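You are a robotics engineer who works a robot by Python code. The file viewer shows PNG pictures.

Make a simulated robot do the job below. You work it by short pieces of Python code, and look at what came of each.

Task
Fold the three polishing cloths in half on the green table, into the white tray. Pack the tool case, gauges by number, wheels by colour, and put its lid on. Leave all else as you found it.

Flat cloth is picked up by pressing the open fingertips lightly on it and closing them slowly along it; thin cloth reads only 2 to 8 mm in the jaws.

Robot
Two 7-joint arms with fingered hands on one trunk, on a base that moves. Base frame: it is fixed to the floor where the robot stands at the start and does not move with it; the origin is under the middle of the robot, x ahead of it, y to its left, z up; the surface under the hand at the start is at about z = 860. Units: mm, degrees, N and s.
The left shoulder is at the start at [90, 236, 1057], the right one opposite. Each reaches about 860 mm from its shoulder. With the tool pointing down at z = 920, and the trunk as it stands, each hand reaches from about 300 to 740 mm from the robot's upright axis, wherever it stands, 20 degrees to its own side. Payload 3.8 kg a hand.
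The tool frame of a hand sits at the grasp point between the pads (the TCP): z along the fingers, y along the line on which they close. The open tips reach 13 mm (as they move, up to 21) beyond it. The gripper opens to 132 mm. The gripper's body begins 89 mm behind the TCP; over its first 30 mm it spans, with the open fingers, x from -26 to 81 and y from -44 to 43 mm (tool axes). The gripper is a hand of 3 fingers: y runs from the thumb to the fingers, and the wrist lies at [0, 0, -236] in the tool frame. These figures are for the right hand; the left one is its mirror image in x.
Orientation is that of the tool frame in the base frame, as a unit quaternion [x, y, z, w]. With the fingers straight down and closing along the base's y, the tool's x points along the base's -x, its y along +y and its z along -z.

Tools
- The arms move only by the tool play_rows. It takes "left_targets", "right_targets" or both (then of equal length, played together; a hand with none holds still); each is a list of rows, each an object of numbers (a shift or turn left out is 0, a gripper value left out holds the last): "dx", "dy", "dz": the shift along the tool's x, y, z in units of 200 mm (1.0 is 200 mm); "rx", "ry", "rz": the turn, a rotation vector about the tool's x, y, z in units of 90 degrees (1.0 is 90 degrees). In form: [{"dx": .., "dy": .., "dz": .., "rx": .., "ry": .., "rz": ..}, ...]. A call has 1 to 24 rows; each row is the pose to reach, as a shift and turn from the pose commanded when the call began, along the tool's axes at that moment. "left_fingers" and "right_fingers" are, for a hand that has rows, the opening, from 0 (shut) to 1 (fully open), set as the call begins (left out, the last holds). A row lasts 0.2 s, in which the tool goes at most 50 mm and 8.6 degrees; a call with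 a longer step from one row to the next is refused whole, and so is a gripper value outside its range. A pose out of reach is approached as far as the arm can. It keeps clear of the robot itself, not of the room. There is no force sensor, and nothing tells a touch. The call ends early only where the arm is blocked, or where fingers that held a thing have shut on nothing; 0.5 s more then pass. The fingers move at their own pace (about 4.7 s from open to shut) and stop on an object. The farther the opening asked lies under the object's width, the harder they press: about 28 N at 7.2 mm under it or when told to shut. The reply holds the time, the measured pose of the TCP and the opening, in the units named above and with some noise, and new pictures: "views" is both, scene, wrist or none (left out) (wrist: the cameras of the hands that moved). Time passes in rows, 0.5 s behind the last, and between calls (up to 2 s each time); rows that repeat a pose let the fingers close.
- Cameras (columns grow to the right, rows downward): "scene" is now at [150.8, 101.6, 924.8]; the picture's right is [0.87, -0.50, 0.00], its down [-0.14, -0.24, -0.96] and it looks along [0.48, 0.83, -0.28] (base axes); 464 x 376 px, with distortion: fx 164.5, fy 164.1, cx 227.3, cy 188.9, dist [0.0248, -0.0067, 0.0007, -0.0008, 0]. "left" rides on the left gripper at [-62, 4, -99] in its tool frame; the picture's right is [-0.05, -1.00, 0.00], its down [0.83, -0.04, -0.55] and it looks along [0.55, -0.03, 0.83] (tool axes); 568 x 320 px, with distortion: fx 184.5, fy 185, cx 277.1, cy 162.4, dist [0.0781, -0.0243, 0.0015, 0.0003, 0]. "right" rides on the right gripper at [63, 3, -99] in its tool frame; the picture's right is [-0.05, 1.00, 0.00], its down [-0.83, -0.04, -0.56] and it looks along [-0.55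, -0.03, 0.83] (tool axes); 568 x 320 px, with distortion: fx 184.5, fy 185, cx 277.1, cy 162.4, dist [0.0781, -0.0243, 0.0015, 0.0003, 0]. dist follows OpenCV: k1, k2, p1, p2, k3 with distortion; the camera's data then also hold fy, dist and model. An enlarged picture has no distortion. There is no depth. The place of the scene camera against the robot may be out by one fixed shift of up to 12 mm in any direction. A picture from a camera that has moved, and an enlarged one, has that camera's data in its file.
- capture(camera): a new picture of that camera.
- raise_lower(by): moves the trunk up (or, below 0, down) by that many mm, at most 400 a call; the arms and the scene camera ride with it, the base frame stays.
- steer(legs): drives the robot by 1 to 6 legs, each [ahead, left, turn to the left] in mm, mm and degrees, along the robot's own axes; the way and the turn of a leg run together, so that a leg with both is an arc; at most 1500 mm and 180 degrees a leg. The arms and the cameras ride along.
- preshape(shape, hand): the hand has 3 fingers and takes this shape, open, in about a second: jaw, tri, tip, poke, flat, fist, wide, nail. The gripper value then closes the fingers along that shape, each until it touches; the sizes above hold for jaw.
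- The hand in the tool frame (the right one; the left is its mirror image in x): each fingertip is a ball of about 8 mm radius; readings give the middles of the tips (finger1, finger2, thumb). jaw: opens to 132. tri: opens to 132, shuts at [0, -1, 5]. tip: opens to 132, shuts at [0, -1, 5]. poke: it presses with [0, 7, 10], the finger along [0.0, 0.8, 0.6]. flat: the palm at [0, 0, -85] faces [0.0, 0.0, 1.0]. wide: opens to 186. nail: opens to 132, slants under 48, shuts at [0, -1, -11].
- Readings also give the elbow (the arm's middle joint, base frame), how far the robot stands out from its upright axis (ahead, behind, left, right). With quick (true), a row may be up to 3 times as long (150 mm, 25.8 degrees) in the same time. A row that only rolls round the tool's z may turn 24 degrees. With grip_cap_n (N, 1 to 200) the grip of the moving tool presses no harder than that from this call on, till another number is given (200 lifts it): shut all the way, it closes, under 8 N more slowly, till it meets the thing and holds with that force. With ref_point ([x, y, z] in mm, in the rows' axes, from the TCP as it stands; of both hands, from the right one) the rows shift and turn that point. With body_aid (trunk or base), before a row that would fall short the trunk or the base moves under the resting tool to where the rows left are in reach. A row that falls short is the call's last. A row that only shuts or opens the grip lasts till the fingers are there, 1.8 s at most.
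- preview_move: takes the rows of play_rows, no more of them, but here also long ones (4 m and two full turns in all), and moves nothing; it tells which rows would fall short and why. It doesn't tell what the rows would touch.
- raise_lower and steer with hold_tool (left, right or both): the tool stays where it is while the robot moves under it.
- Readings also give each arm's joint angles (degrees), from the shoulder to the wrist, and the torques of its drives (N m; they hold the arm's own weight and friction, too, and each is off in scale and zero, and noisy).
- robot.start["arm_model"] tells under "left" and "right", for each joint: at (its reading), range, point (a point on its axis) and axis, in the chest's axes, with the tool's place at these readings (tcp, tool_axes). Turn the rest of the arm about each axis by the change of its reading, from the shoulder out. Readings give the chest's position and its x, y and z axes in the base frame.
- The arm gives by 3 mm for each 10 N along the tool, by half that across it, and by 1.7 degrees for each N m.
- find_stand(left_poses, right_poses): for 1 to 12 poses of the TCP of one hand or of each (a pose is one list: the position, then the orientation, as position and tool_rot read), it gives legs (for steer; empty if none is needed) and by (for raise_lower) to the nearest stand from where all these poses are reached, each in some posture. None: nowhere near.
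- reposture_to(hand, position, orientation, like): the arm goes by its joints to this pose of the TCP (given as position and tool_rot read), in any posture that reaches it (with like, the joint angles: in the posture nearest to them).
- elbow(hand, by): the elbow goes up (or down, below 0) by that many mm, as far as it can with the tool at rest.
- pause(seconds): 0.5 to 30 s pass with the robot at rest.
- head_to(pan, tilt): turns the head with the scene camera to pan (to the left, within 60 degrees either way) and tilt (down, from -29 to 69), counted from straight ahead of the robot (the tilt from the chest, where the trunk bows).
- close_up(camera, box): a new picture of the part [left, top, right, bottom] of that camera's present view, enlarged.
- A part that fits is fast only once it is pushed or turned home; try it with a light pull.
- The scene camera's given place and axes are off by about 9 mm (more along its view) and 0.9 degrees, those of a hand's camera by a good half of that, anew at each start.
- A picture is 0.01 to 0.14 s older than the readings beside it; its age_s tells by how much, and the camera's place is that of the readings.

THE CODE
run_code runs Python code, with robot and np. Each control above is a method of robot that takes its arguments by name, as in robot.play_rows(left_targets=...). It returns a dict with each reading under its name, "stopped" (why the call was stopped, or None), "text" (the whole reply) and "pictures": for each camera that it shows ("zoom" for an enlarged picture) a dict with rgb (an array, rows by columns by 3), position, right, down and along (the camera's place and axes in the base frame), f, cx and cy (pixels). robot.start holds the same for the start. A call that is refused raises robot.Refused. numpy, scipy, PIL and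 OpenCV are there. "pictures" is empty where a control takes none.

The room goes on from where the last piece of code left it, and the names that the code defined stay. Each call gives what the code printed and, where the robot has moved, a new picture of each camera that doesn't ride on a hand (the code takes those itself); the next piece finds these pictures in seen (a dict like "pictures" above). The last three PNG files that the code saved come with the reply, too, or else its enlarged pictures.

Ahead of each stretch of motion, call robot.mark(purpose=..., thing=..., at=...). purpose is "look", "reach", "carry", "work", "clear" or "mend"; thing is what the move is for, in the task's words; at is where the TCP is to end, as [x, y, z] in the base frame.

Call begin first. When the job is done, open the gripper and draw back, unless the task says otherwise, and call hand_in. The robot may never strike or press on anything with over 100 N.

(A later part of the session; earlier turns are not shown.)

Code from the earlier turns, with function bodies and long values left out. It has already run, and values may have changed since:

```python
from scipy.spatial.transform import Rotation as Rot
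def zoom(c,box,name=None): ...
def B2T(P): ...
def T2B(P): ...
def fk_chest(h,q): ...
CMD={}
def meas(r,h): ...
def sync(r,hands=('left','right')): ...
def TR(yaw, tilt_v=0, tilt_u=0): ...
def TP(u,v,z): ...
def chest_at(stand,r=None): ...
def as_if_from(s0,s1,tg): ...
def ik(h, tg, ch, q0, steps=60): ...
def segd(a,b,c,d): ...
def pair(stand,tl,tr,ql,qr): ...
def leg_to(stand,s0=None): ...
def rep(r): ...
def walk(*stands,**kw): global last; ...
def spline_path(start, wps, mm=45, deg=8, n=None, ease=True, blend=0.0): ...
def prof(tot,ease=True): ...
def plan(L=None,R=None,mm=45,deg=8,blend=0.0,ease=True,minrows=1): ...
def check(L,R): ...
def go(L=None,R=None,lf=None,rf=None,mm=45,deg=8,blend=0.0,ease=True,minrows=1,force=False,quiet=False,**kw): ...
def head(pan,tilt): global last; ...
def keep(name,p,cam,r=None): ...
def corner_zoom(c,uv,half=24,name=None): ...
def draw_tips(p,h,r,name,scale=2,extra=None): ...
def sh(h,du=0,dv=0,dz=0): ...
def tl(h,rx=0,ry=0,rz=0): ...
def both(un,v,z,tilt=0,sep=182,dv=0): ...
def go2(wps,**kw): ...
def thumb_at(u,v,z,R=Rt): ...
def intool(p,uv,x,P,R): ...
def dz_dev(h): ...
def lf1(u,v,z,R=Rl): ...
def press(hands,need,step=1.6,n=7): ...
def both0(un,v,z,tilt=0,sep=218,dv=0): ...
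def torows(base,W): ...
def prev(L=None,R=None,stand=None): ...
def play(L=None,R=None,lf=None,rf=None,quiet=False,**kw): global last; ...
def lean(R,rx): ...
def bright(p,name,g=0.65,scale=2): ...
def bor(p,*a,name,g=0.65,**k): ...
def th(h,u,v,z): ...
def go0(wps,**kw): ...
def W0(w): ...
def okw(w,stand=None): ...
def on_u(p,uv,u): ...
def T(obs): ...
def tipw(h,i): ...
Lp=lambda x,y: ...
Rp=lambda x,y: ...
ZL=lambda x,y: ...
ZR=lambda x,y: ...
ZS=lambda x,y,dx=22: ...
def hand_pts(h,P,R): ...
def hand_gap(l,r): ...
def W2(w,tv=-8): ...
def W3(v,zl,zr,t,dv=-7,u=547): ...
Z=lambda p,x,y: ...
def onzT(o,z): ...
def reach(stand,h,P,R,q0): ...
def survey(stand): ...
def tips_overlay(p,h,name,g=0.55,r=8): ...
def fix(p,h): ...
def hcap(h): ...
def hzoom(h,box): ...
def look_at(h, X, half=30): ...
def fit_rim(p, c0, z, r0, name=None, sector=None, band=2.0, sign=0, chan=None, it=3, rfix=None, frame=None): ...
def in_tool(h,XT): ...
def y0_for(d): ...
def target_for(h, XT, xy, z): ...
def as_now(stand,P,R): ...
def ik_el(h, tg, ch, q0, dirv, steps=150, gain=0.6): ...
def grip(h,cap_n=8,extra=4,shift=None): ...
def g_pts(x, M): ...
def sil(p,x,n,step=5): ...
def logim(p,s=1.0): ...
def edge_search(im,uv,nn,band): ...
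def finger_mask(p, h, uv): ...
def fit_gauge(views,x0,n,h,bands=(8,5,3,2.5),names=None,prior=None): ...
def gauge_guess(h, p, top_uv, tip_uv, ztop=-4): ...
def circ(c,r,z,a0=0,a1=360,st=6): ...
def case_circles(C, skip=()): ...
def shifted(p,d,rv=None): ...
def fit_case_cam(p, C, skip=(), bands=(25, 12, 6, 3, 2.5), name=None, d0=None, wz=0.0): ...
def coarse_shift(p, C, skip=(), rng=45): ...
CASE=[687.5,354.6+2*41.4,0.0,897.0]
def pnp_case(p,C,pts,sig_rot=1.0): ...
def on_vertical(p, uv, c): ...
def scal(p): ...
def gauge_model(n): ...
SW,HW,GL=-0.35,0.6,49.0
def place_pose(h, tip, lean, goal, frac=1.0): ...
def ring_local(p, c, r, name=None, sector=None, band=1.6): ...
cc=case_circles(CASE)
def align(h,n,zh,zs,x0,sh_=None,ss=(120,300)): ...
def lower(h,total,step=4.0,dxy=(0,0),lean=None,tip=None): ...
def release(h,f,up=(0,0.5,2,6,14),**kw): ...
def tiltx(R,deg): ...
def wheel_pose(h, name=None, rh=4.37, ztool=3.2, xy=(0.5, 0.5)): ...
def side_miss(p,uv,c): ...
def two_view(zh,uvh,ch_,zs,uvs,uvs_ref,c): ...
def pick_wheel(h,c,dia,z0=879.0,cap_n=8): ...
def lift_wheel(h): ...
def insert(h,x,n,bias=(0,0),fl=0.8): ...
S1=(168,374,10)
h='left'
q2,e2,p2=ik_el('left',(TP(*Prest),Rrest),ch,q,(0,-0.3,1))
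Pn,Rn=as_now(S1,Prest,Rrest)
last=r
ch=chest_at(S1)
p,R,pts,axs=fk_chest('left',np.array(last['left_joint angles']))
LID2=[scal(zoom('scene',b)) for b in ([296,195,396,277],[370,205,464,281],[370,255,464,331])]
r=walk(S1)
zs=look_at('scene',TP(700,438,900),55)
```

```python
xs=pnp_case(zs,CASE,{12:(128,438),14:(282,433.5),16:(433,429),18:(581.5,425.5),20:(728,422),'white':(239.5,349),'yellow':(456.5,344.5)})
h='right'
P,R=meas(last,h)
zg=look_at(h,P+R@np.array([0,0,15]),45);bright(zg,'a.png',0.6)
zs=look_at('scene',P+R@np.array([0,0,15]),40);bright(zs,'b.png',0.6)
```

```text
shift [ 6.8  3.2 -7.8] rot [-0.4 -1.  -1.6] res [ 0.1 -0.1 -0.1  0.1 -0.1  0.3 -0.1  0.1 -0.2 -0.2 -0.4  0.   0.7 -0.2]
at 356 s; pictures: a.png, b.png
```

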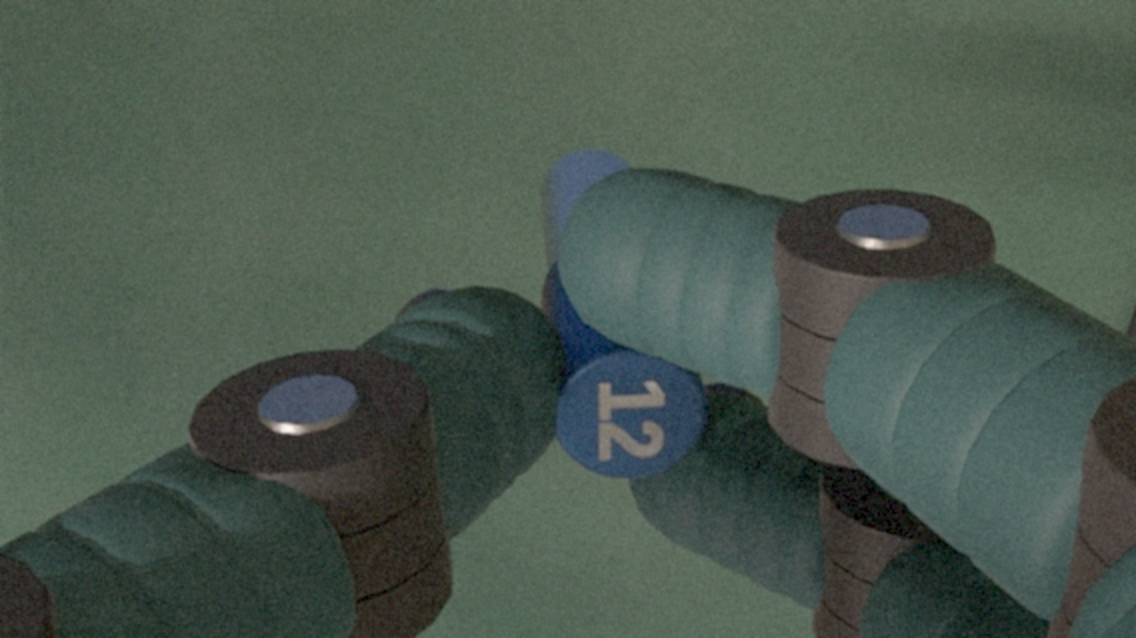

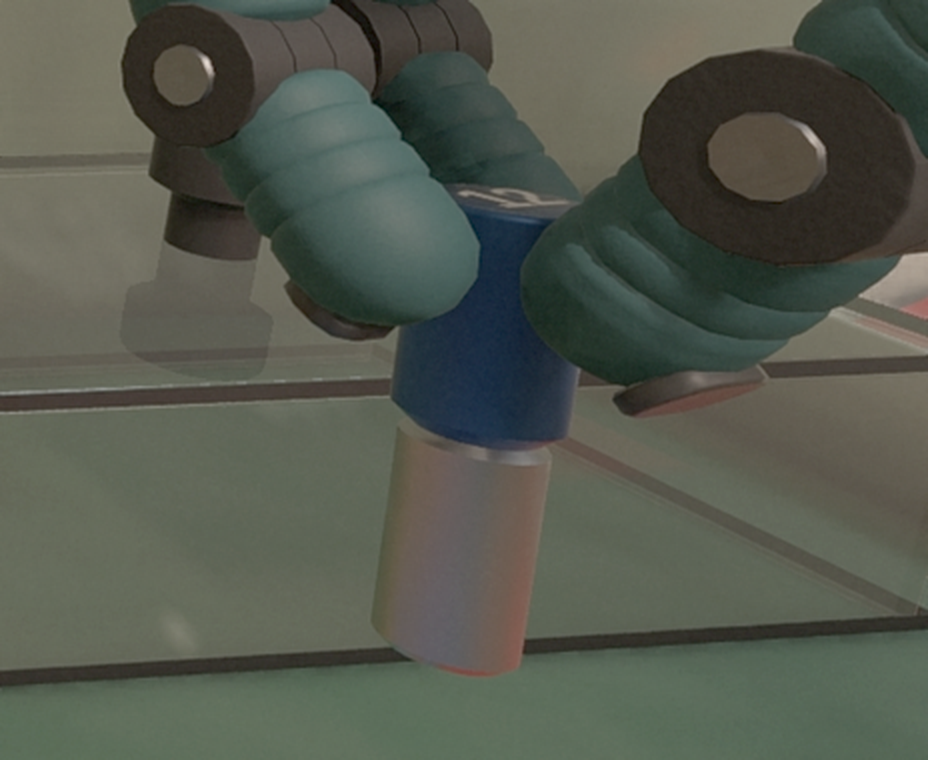

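```python
q=scal(zs);print(B2T(q['position']))
A,e=T([Z(zg,631,414),Z(q,495,198)]);print('top',A,e,in_tool(h,A))
B,e=T([Z(zg,591,195),Z(q,447,640)]);print('tip',B,e,in_tool(h,B))
print(np.linalg.norm(A-B),np.degrees((A-B)[:2]/GL),GL)
x=fit_gauge([zg,q],np.r_[B,(A-B)[:2]/GL],12,h,bands=(12,8,5,3),names=['a.png','b.png'])
print(in_tool(h,x[:3]))
```

```text
[ 395.5  385.2 1066.5]
top [ 538.8  225.7 1010.6] [0.1, 0.1] [-1.   5.1 -0.9]
tip [535. 225. 962.] [0.8, 0.8] [-1.2  1.3 47.7]
48.75335885864688 [4.4 0.8] 49.0
tip [534.9 224.6 960.6] lean deg [ 4.7 -0.3] inliers [(37, 0.57), (82, 0.6)]
[-1.6  1.1 49. ]
at 356 s; pictures: a.png, b.png
```

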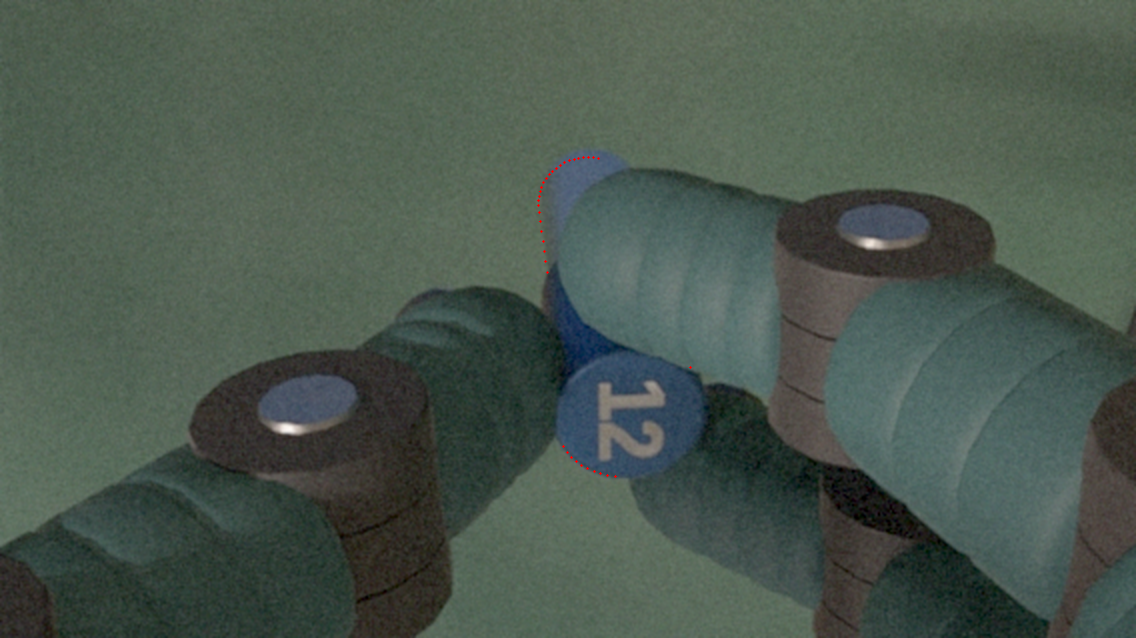

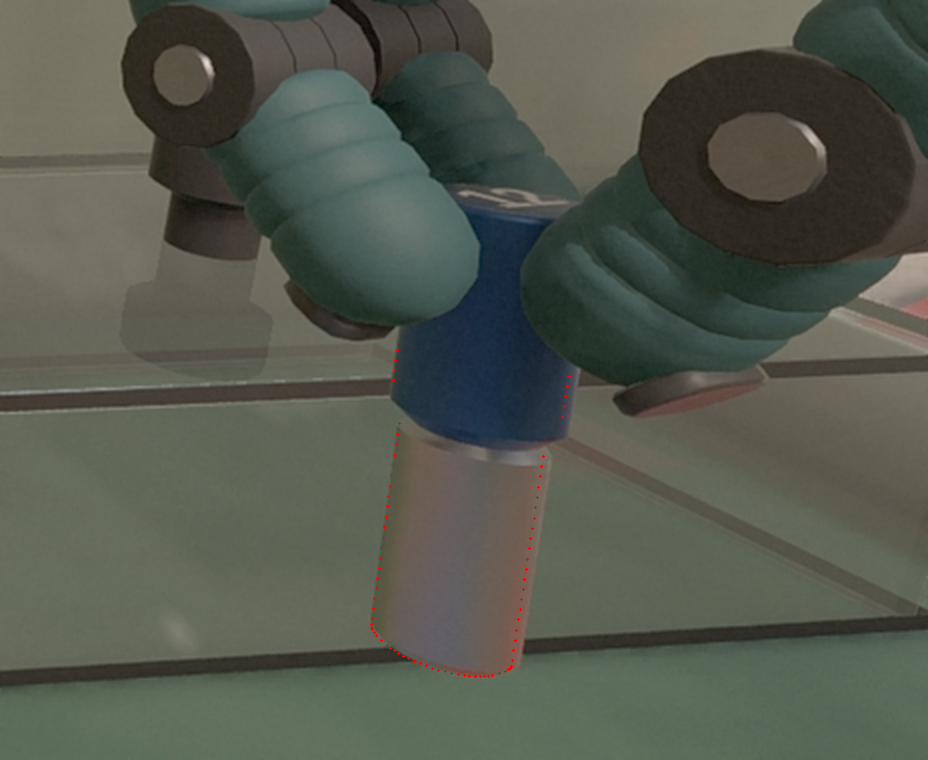

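```python
def upright(axis_t,yaw):
    # tool rotation near table yaw that makes tool-frame direction axis_t (top->tip) point straight down
    R0=TR(yaw);a=R0@(np.array(axis_t,float)/np.linalg.norm(axis_t));d=np.array([0,0,-1.]);w=np.cross(a,d);s=np.linalg.norm(w)
    return (Rot.from_rotvec(w/s*np.arcsin(s)).as_matrix() if s>1e-6 else np.eye(3))@R0
def axis_in_tool(h,x):
    P,R=meas(last,h);return R.T@T2B(np.array([-x[3],-x[4],-1.]))
x[3:]=np.radians([4.5,0.3]);ax=axis_in_tool(h,x);tipt=np.array([-1.3,1.3,48.4]);print(ax)
Rg=upright(ax,-65);Pg=TP(686.8,521,906)-Rg@tipt;print(B2T(Pg))
W=[(TP(655,470,992),upright(ax,-68)),(Pg+[0,0,14],Rg),(Pg,Rg)]
go(R=W,mm=36,blend=0.35)
zh=look_at(h,TP(687,520,915),42);zs=look_at('scene',TP(687,520,915),30)
P,R=meas(last,h);x0=np.r_[B2T(P+R@tipt),0,0]
x=align(h,12,zh,zs,x0,sh_=(10,200),ss=(100,290))
```

```text
[ 0.  -0.1  1. ]
[681.6 520.3 954.1]
t 358.8 stopped None stand [165.1 366.8   9.9] chest [  -2.2  397.7 1175.6] head [-12.1, 13.9]
  left [ 698.9  662.7 1150.2] cmd [ 699.1  661.8 1150.4] yaw 109.8 zax [ 0.  0. -1.] w 30.0 elbow [ 400.  693. 1392.] q [ 137   41 -135   55  -32   84   29]
  right [681.4 521.2 953.5] cmd [681.6 520.3 954.1] yaw -64.8 zax [ 0.1  0.  -1. ] w 0.0 elbow [ 537.  254. 1260.] q [ 114   18 -101   61  113  -71   45]
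 ring seen at [687.5 521.6] inl 0.42
 ring seen at [687.1 520. ] inl 0.90
tip [687.7 519.9 904. ] lean deg [-0.7 -0.1] inliers [(26, 0.73), (65, 0.68)]
offset from hole [ 0.2 -0.3] height 7.0
at 359 s; pictures: scene, a.png, b.png
```

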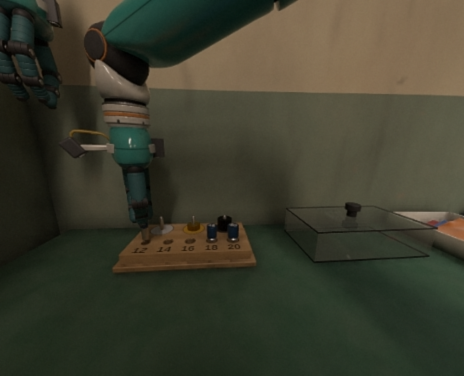

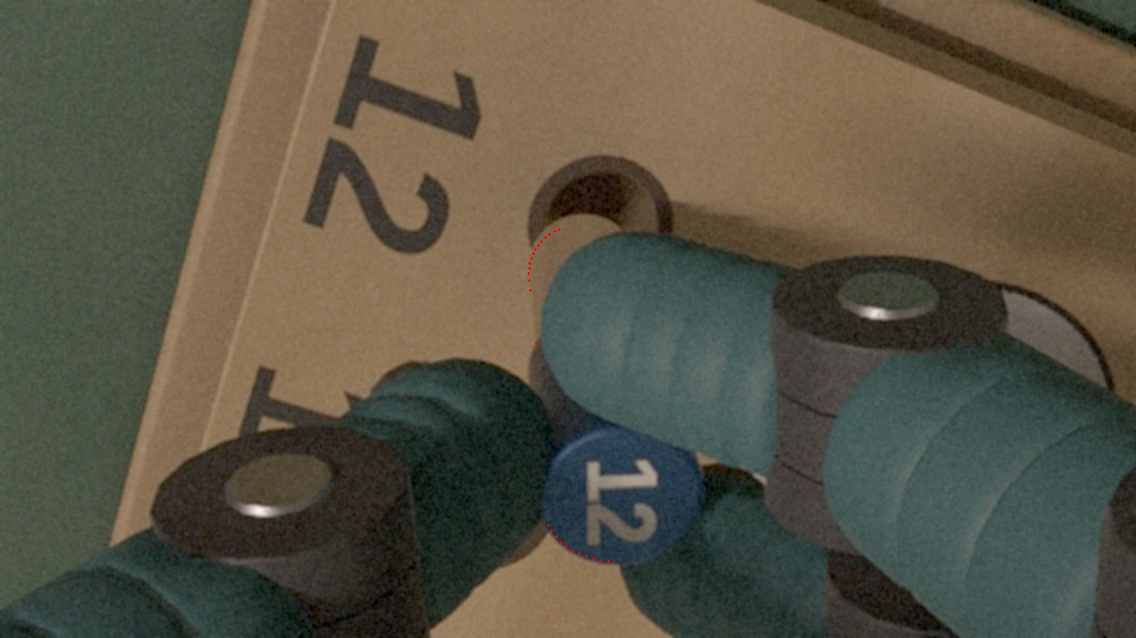

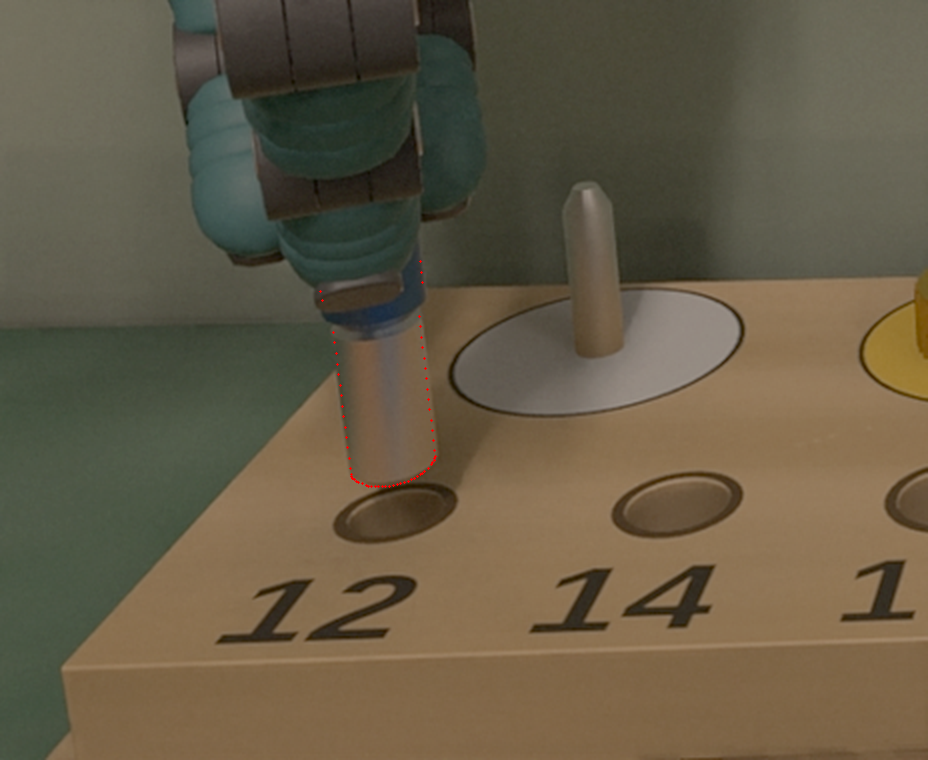

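```python
cf,rf,qq=fit_rim(zh,(687,521.5),897,8.2,'a.png',sector=(30,190),band=1.3,sign=1);print(cf,rf,qq)
def side_chk(p,uv_ring,uv_tip):
    Xr=onzT(Z(p,*uv_ring),897);n,m=side_miss(p,Z(p,*uv_tip)[1],Xr);return Xr,n,m
Xr,n1,m1=side_chk(zh,(601,222),(583,260));print(Xr,n1,m1)
q=scal(zs);Xs,n2,m2=side_chk(q,(396,512.5),(394,463));print(Xs,n2,m2)
print(np.linalg.solve(np.array([n1,n2]),[m1,m2]))
print(last['right_fingertips'])
```

```text
[686.4 523.  897. ] 7.137865637287301 0.4
[689.8 525.  897. ] [0.8 0.6] -2.9667791103853327
[687.1 519.9 897. ] [-0.4  0.9] -0.46100734363945767
[-2.5 -1.6]
[[12.2, 7.0, 5.5], [-11.0, 12.5, 6.2], [-0.4, -8.8, 4.1]]
at 359 s; pictures: a.png
```

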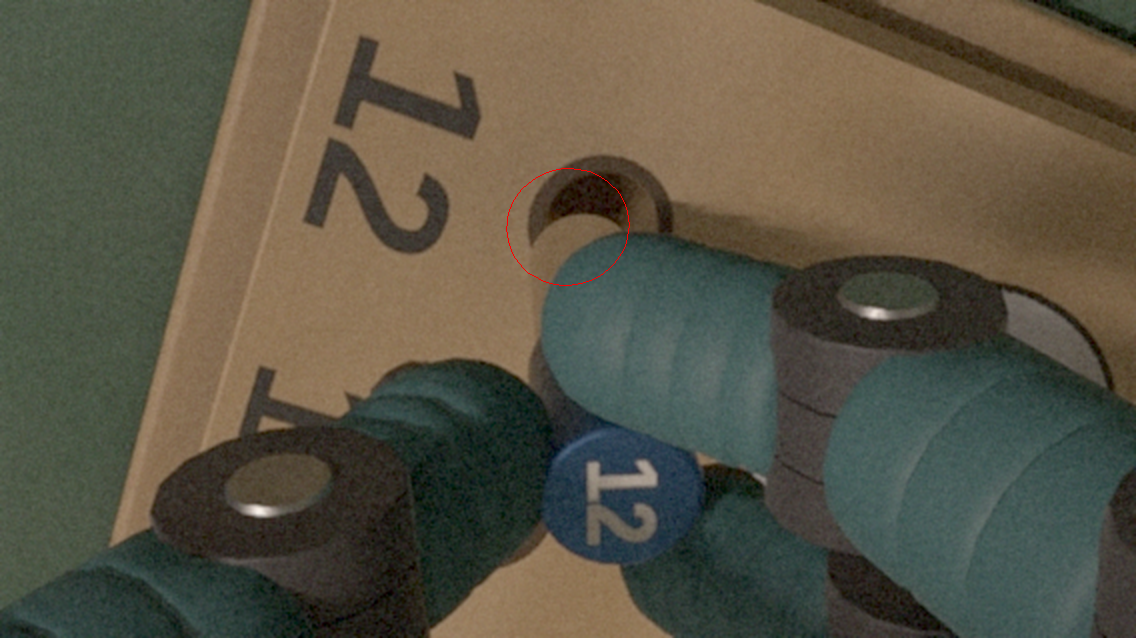

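```python
def ring_local2(p,c,r,c0,sector,band=1.2,name=None):
    cf,rf,q=fit_rim(p,c0,CASE[3],r,name,sector=sector,band=band,sign=1,rfix=r);print(' ring seen at',cf[:2].round(2),'inl %.2f'%q)
    return shifted(p,T2B(np.r_[np.array(c[:2])-cf[:2],0])-T2B(np.zeros(3)))
def align2(h,n,zh,zs,x0,c0,sh_=(30,190),ss=(100,290),sig=0.01):
    c,r=cc[n];qh=ring_local2(zh,c,r,c0,sh_,name='c.png');qs=ring_local(scal(zs),c,r,sector=ss,band=2.5)
    x0=np.array(x0,float);x0[:2]+=np.array(c)-np.array(c0[:2])
    x=fit_gauge([qh,qs],x0,n,h,bands=(9,5,3,2),names=['a.png','b.png'],prior=lambda x:(x[3:]-x0[3:])/sig)
    print('offset from hole',(x[:2]-c).round(2),'height %.1f'%(x[2]-CASE[3]))
    xr=x.copy();xr[:2]-=np.array(c)-np.array(c0[:2]);return x,xr
x,xr=align2(h,12,zh,zs,np.r_[687.3,523.4,904.5,0,0],Xr)
```

```text
ring seen at [689.8 524.8] inl 1.00
 ring seen at [687.1 520. ] inl 0.90
tip [685.  518.2 904.8] lean deg [-2.1 -0.4] inliers [(43, 0.77), (65, 0.62)]
offset from hole [-2.5 -2. ] height 7.8
at 359 s; pictures: c.png, a.png, b.png
```

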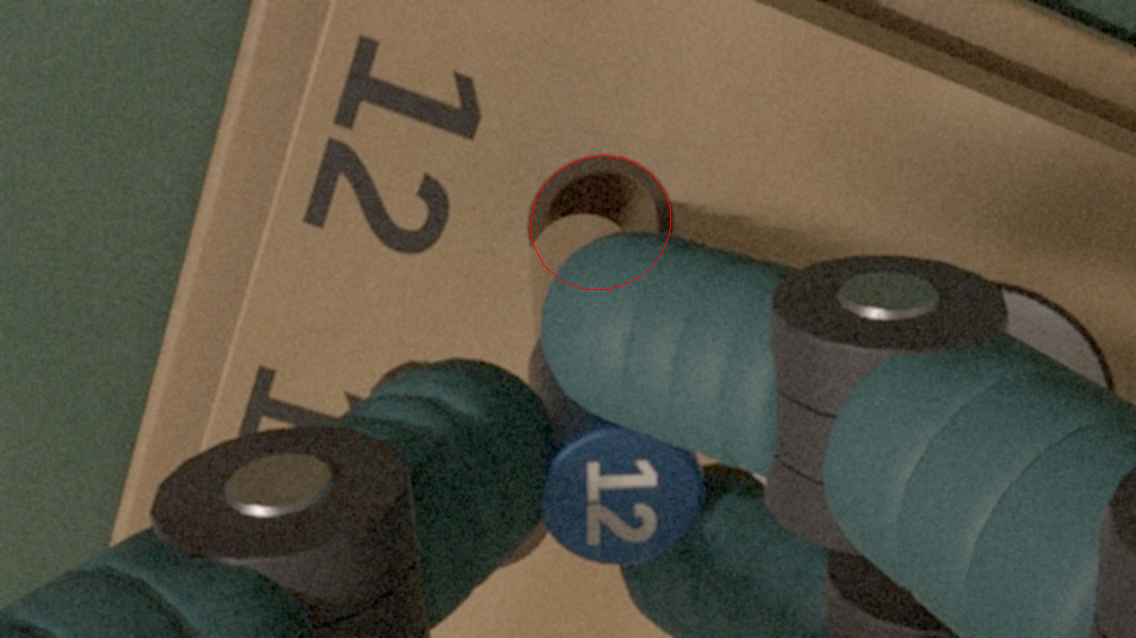

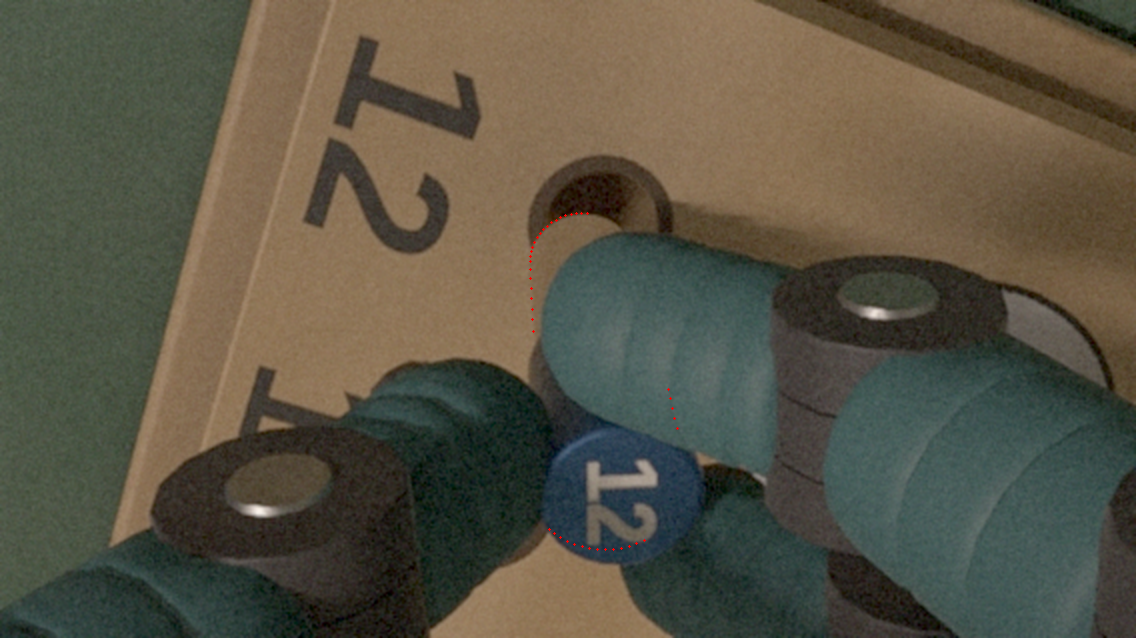

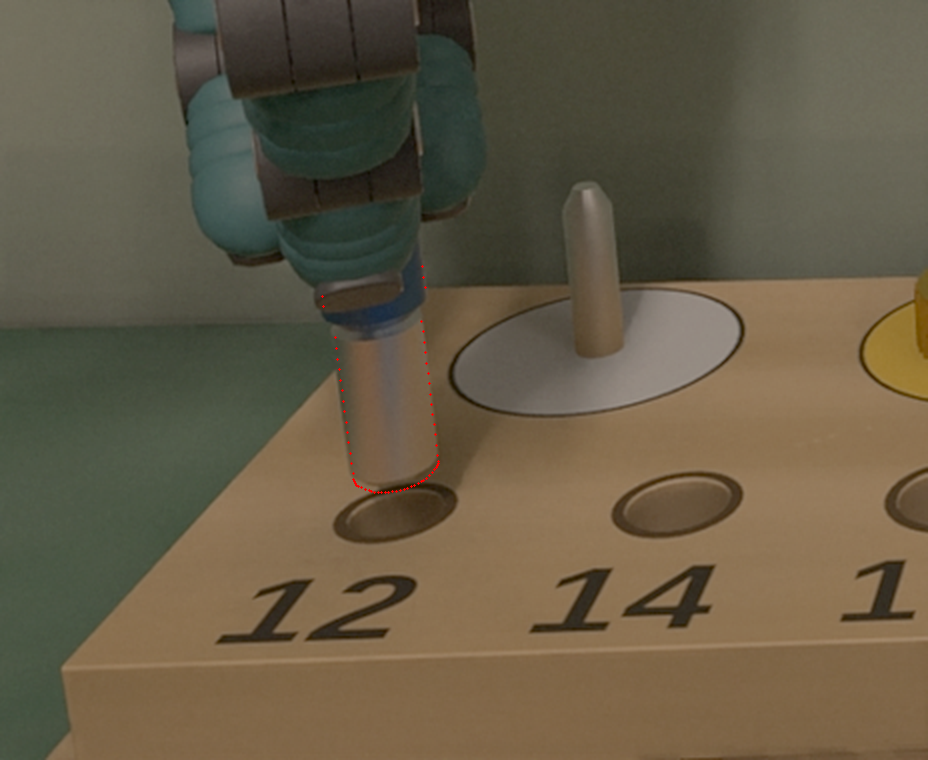

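```python
n1t,m1t=side_miss(zh,Z(zh,622,495)[1],Xr);n2t,m2t=side_miss(q,Z(q,377,325)[1],Xs)
lean=np.linalg.solve(np.array([n1,n2]),[(m1t-m1)/49,(m2t-m2)/23]);print(np.degrees(lean))
d=np.array([-2.5,-1.6])
P,R=meas(last,h);tipn=B2T(P+R@tipt)
P1,R1=place_pose(h,tipn,lean*0.8,tipn+np.r_[-d,-5.5])
play(R=[(P1+[0,0,2.5],R1),(P1,R1)],quiet=True)
zh=look_at(h,TP(689,524,912),36);zs=look_at('scene',TP(687,520,908),22)
bright(zh,'a.png',0.6);bright(zs,'b.png',0.6);print(last['right_width'],last['right_fingertips'])
```

```text
[-1.3 -0.1]
0.0 [[12.2, 7.0, 5.5], [-11.0, 12.5, 6.2], [-0.4, -8.8, 4.1]]
at 360 s; pictures: scene, a.png, b.png
```

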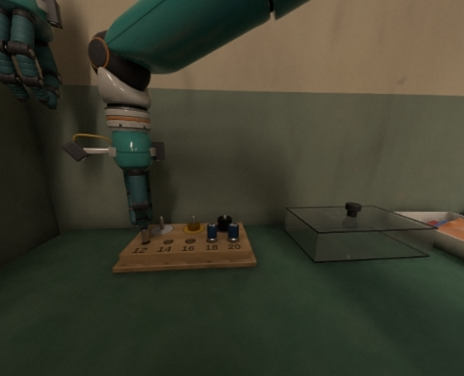

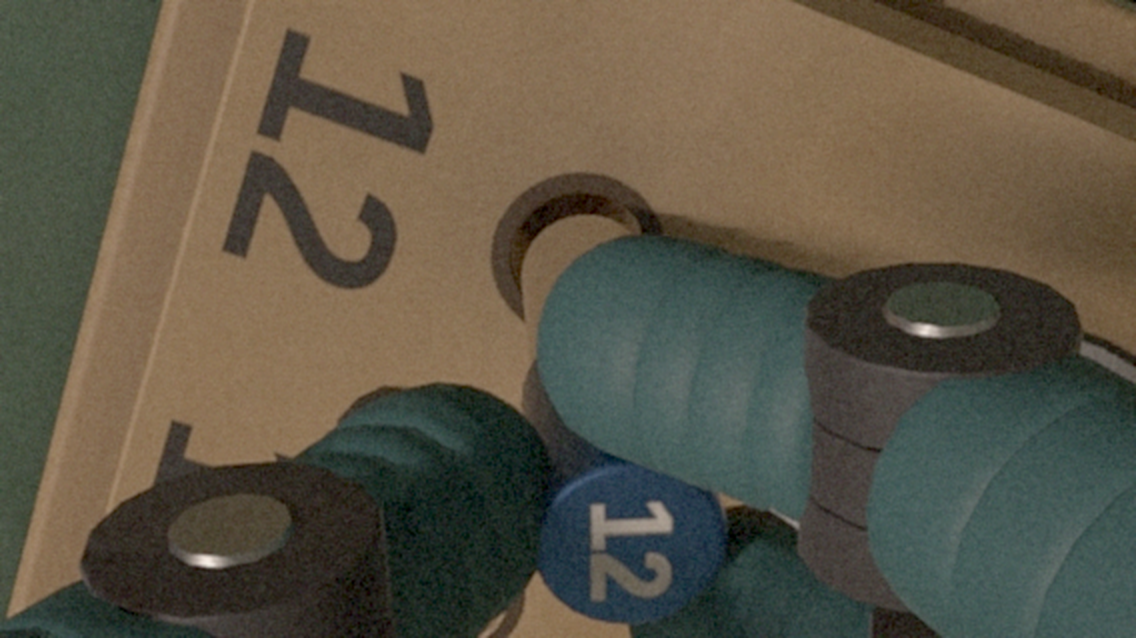

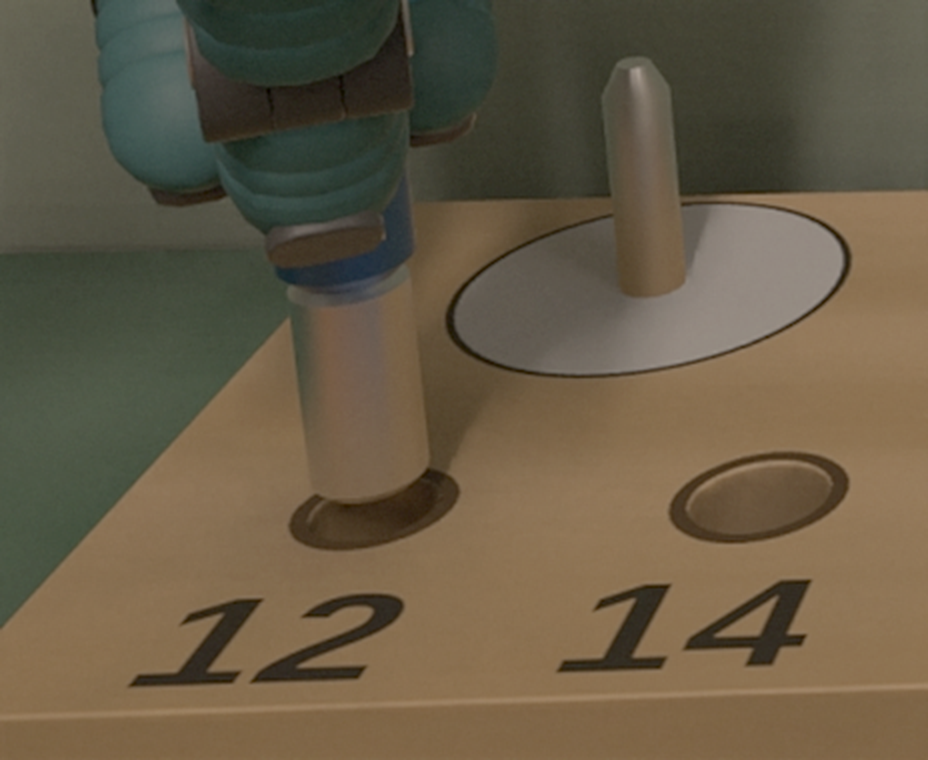

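```python
def side2(zh,rh,th,zs,rs,ts):
    Xr,n1,m1=side_chk(zh,rh,th);q=scal(zs);Xs,n2,m2=side_chk(q,rs,ts);d=np.linalg.solve(np.array([n1,n2]),[m1,m2]);print('ring',Xr,'miss',round(m1,2),round(m2,2),'offset',d.round(2));return d
d=side2(zh,(577,253),(585,272),zs,(375,508),(371,472))
P0,R0_=CMD[h];b=dz_dev(h)
play(R=[(P0+TP(-d[0],-d[1],-k),R0_) for k in (1.5,4,7,10)],quiet=True);print('give %.1f (before %.1f)'%(dz_dev(h),b),(B2T(meas(last,h)[0])-B2T(CMD[h][0])).round(1),last['right_width'])
zh=look_at(h,TP(689,524,908),36);zs=look_at('scene',TP(687,520,908),22)
bright(zh,'a.png',0.6);bright(zs,'b.png',0.6)
```

```text
ring [689.9 524.9 897. ] miss 0.41 -0.03 offset [0.4 0.1]
give -0.1 (before -0.4) [ 0.8  0.9 -0.1] 0.0
at 361 s; pictures: scene, a.png, b.png
```

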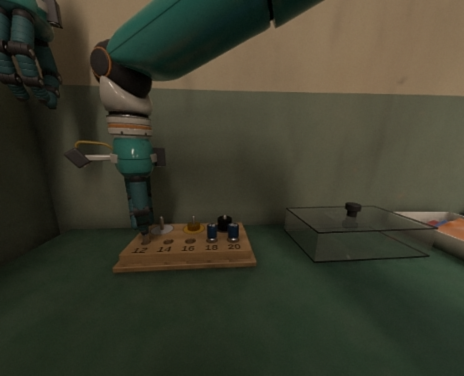

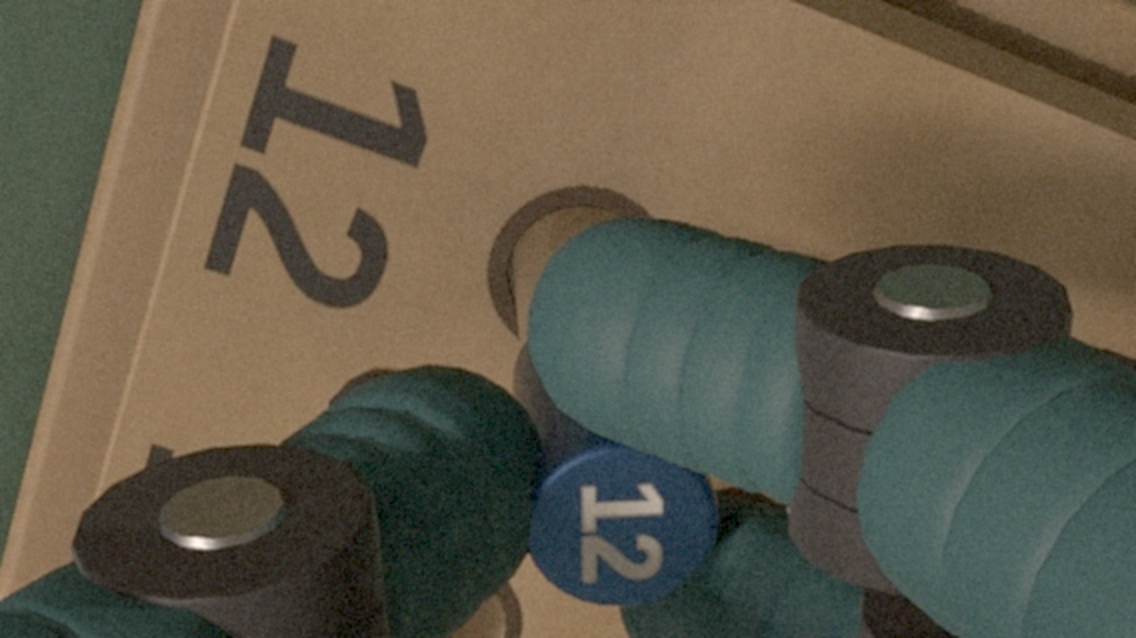

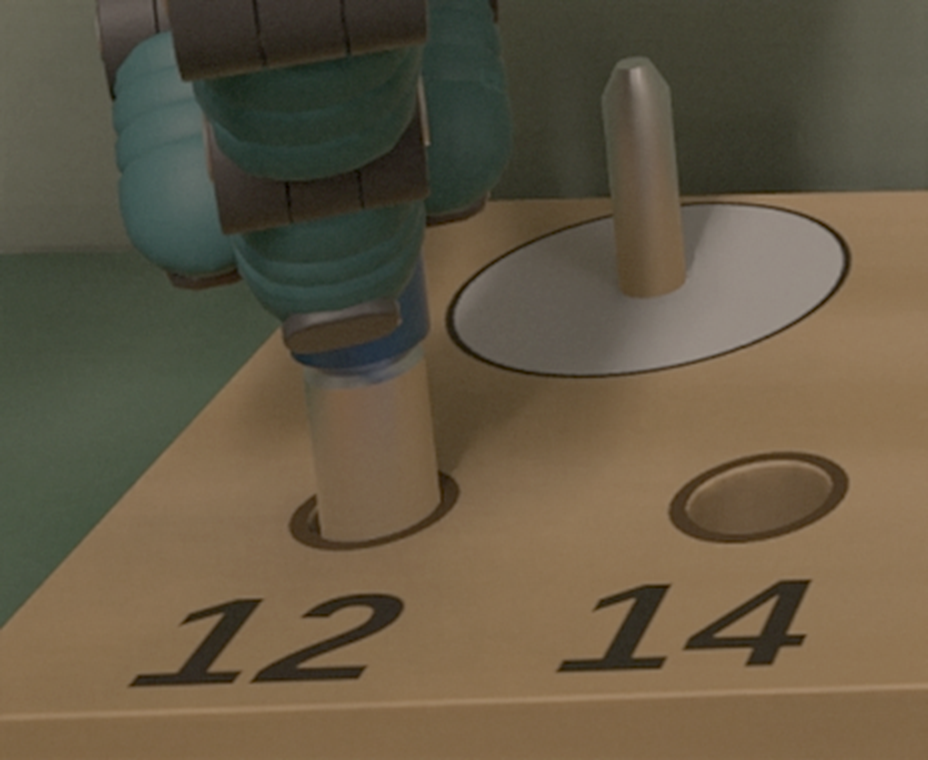

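```python
lower(h,12,3.0)
zs=look_at('scene',TP(687,520,908),22);bright(zs,'b.png',0.6)
```

```text
t 361.7 cmd z 926.7 give 0.1 (before -0.1) side [-0.2  0.5] w 0.0 None
at 362 s; pictures: scene, b.png
```

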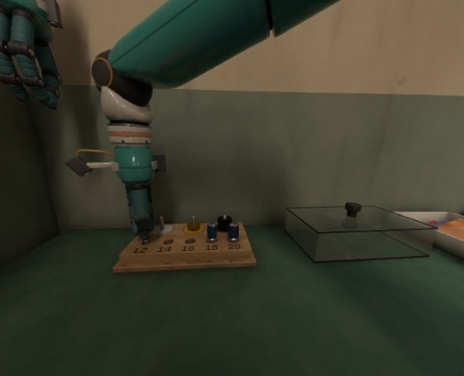

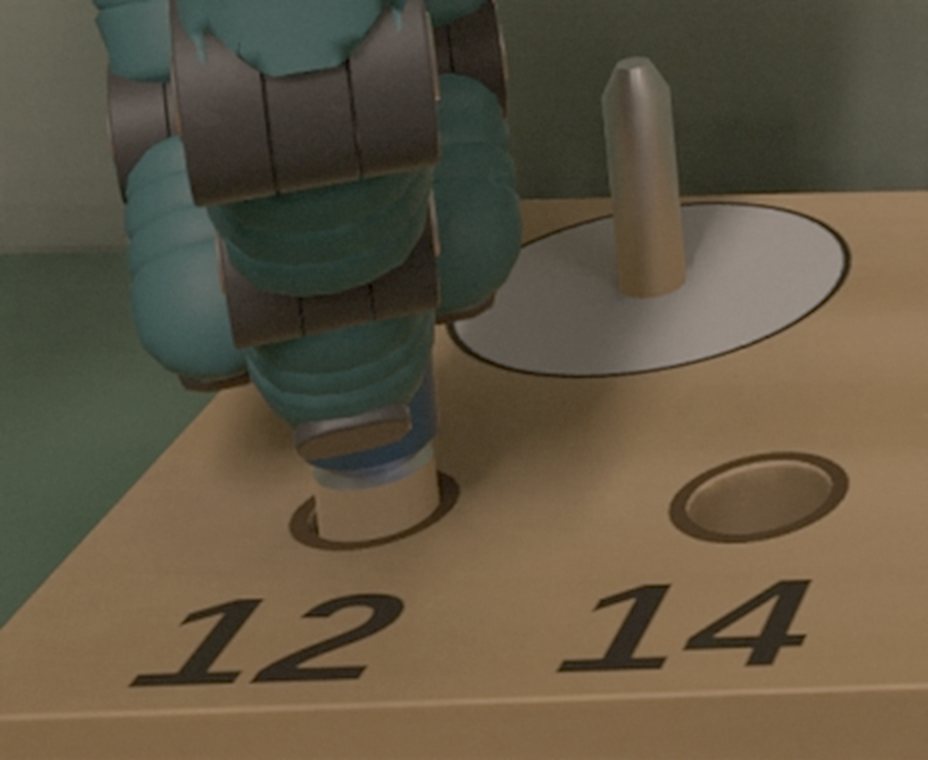

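```python
robot.mark(purpose='clear',thing='gauge 12',at=[float(v) for v in CMD[h][0]+[0,0,25]])
release(h,0.23,up=(-0.5,0,2,8,25))
robot.mark(purpose='reach',thing='gauge 14',at=[float(v) for v in TP(478,-115,910)])
W=[(TP(655,490,978),TR(-62)),(TP(560,200,985),TR(-25)),(TP(484,-90,965),TR(14)),(TP(478,-115,948),TR(16))]
go(R=W,mm=45,blend=0.35)
zl=look_at(h,TP(478,-115,905),50)
cg,r_,q=fit_rim(zl,(478,-115),915.5,7.5,name='a.png',band=3.5);print(cg,r_,q)
bright(hcap(h),'c.png',0.8)
zs=look_at('scene',TP(700,438,900),55);bright(zs,'b.png',0.6)
```

```text
t 367.8 stopped None stand [165.1 366.8   9.9] chest [  -2.3  397.9 1175.6] head [-12.1, 13.9]
  left [ 699.   663.1 1149.8] cmd [ 699.1  661.8 1150.4] yaw 109.8 zax [ 0.  0. -1.] w 30.0 elbow [ 401.  693. 1392.] q [ 137   41 -135   55  -32   84   29]
  right [ 478.3 -114.3  948.5] cmd [ 478. -115.  948.] yaw 15.9 zax [ 0.  0. -1.] w 31.8 elbow [ 192. -173. 1250.] q [ 110  134 -115  123   94  -77  -88]
[ 476.8 -114.6  915.5] 6.119133212317805 0.3611111111111111
at 368 s; pictures: scene, a.png, c.png, b.png
```

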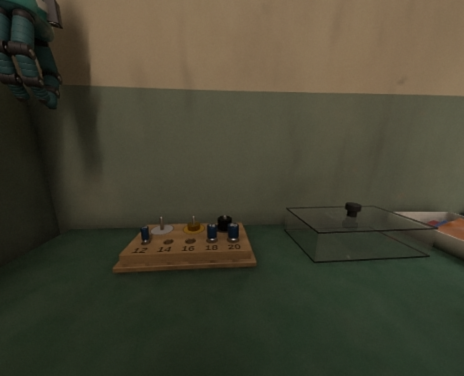

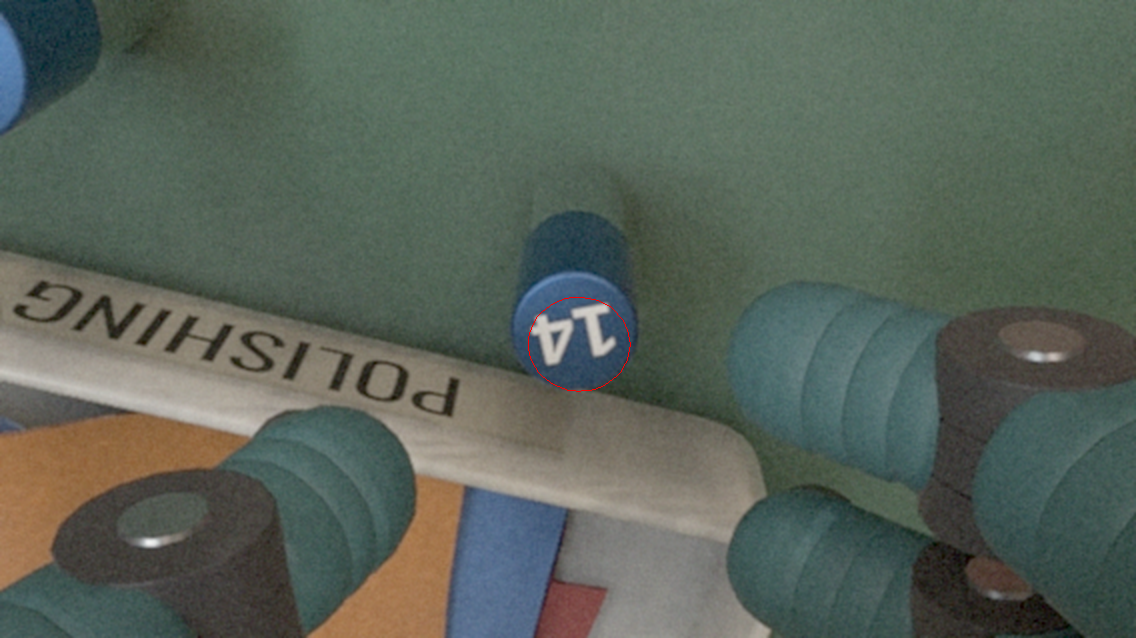

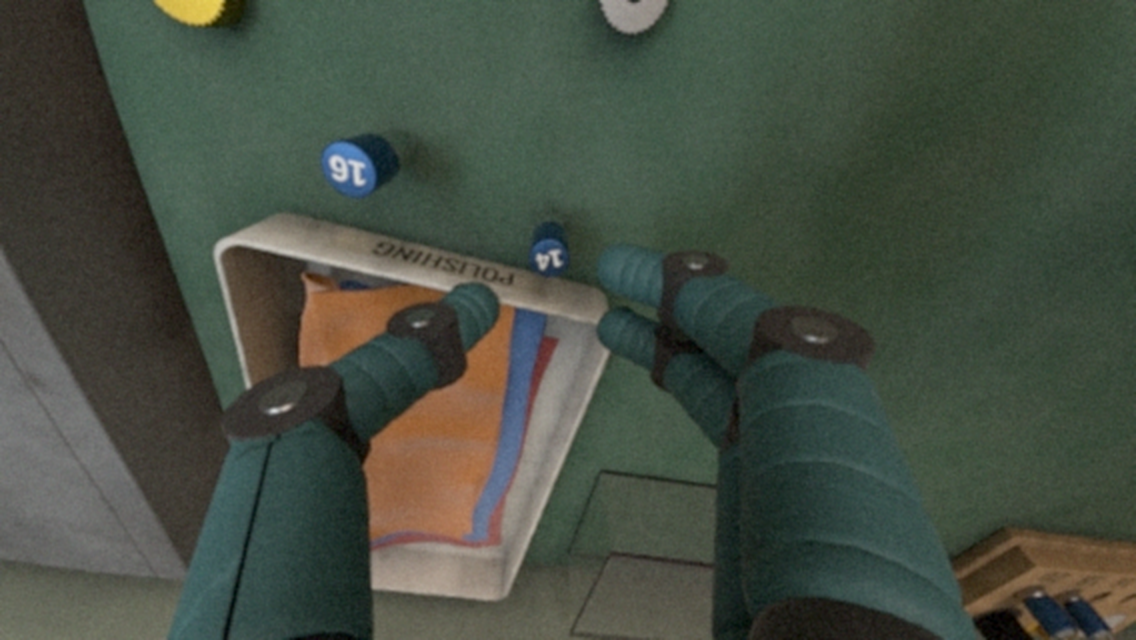

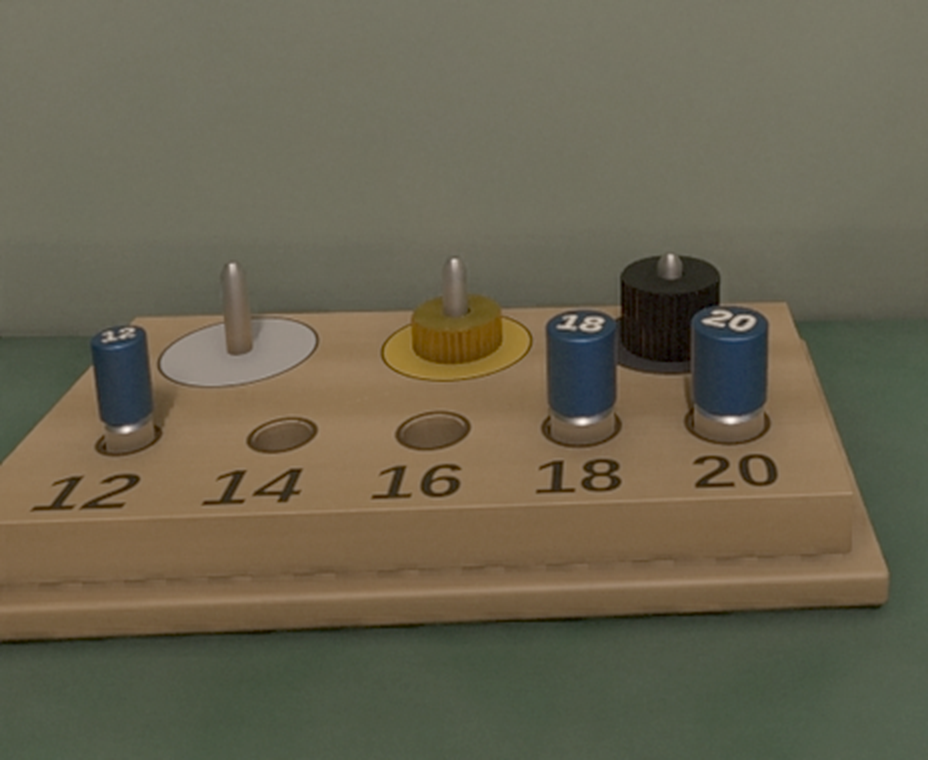

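```python
c0=onzT(Z(zl,574.5,330),915.5);print(c0)
cg,r_,q=fit_rim(zl,c0,915.5,7.5,name='a.png',band=0.9);print(cg,r_,q)
print('rim',onzT(Z(zl,560,502),902),onzT(Z(zl,100,402),902),'foot',onzT(Z(zl,640,402),865), 'gauge foot front',onzT(Z(zl,580,163),866))
```

```text
[ 475.1 -115.5  915.5]
[ 475.3 -115.4  915.5] 7.549037237918318 0.8333333333333334
rim [ 507.4 -110.6  902. ] [ 505.8 -175.2  902. ] foot [507.5 -97.4 865. ] gauge foot front [ 469.9 -116.3  866. ]
at 368 s; pictures: a.png
```

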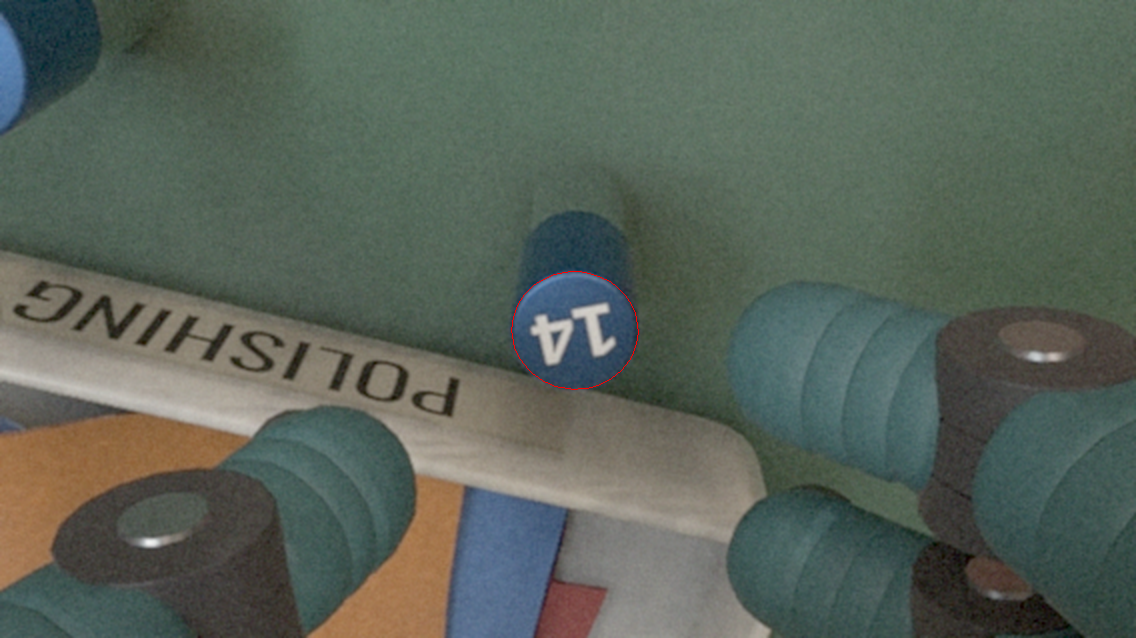

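```python
t=target_for(h,cg,(-0.3,y0_for(15)),909.5)
go(R=[(t[0]+[0,0,16],t[1]),t],mm=16,blend=0.3,quiet=True)
grip(h,8,extra=7)
zh=look_at(h,TP(cg[0],cg[1],895),45);bright(zh,'a.png',0.6)
```

```text
372.0 right w 7.8 [[11.7, 6.1, 3.8], [-12.0, 13.7, 4.6], [0.5, -11.9, 2.8]] None
at 372 s; pictures: scene, a.png
```

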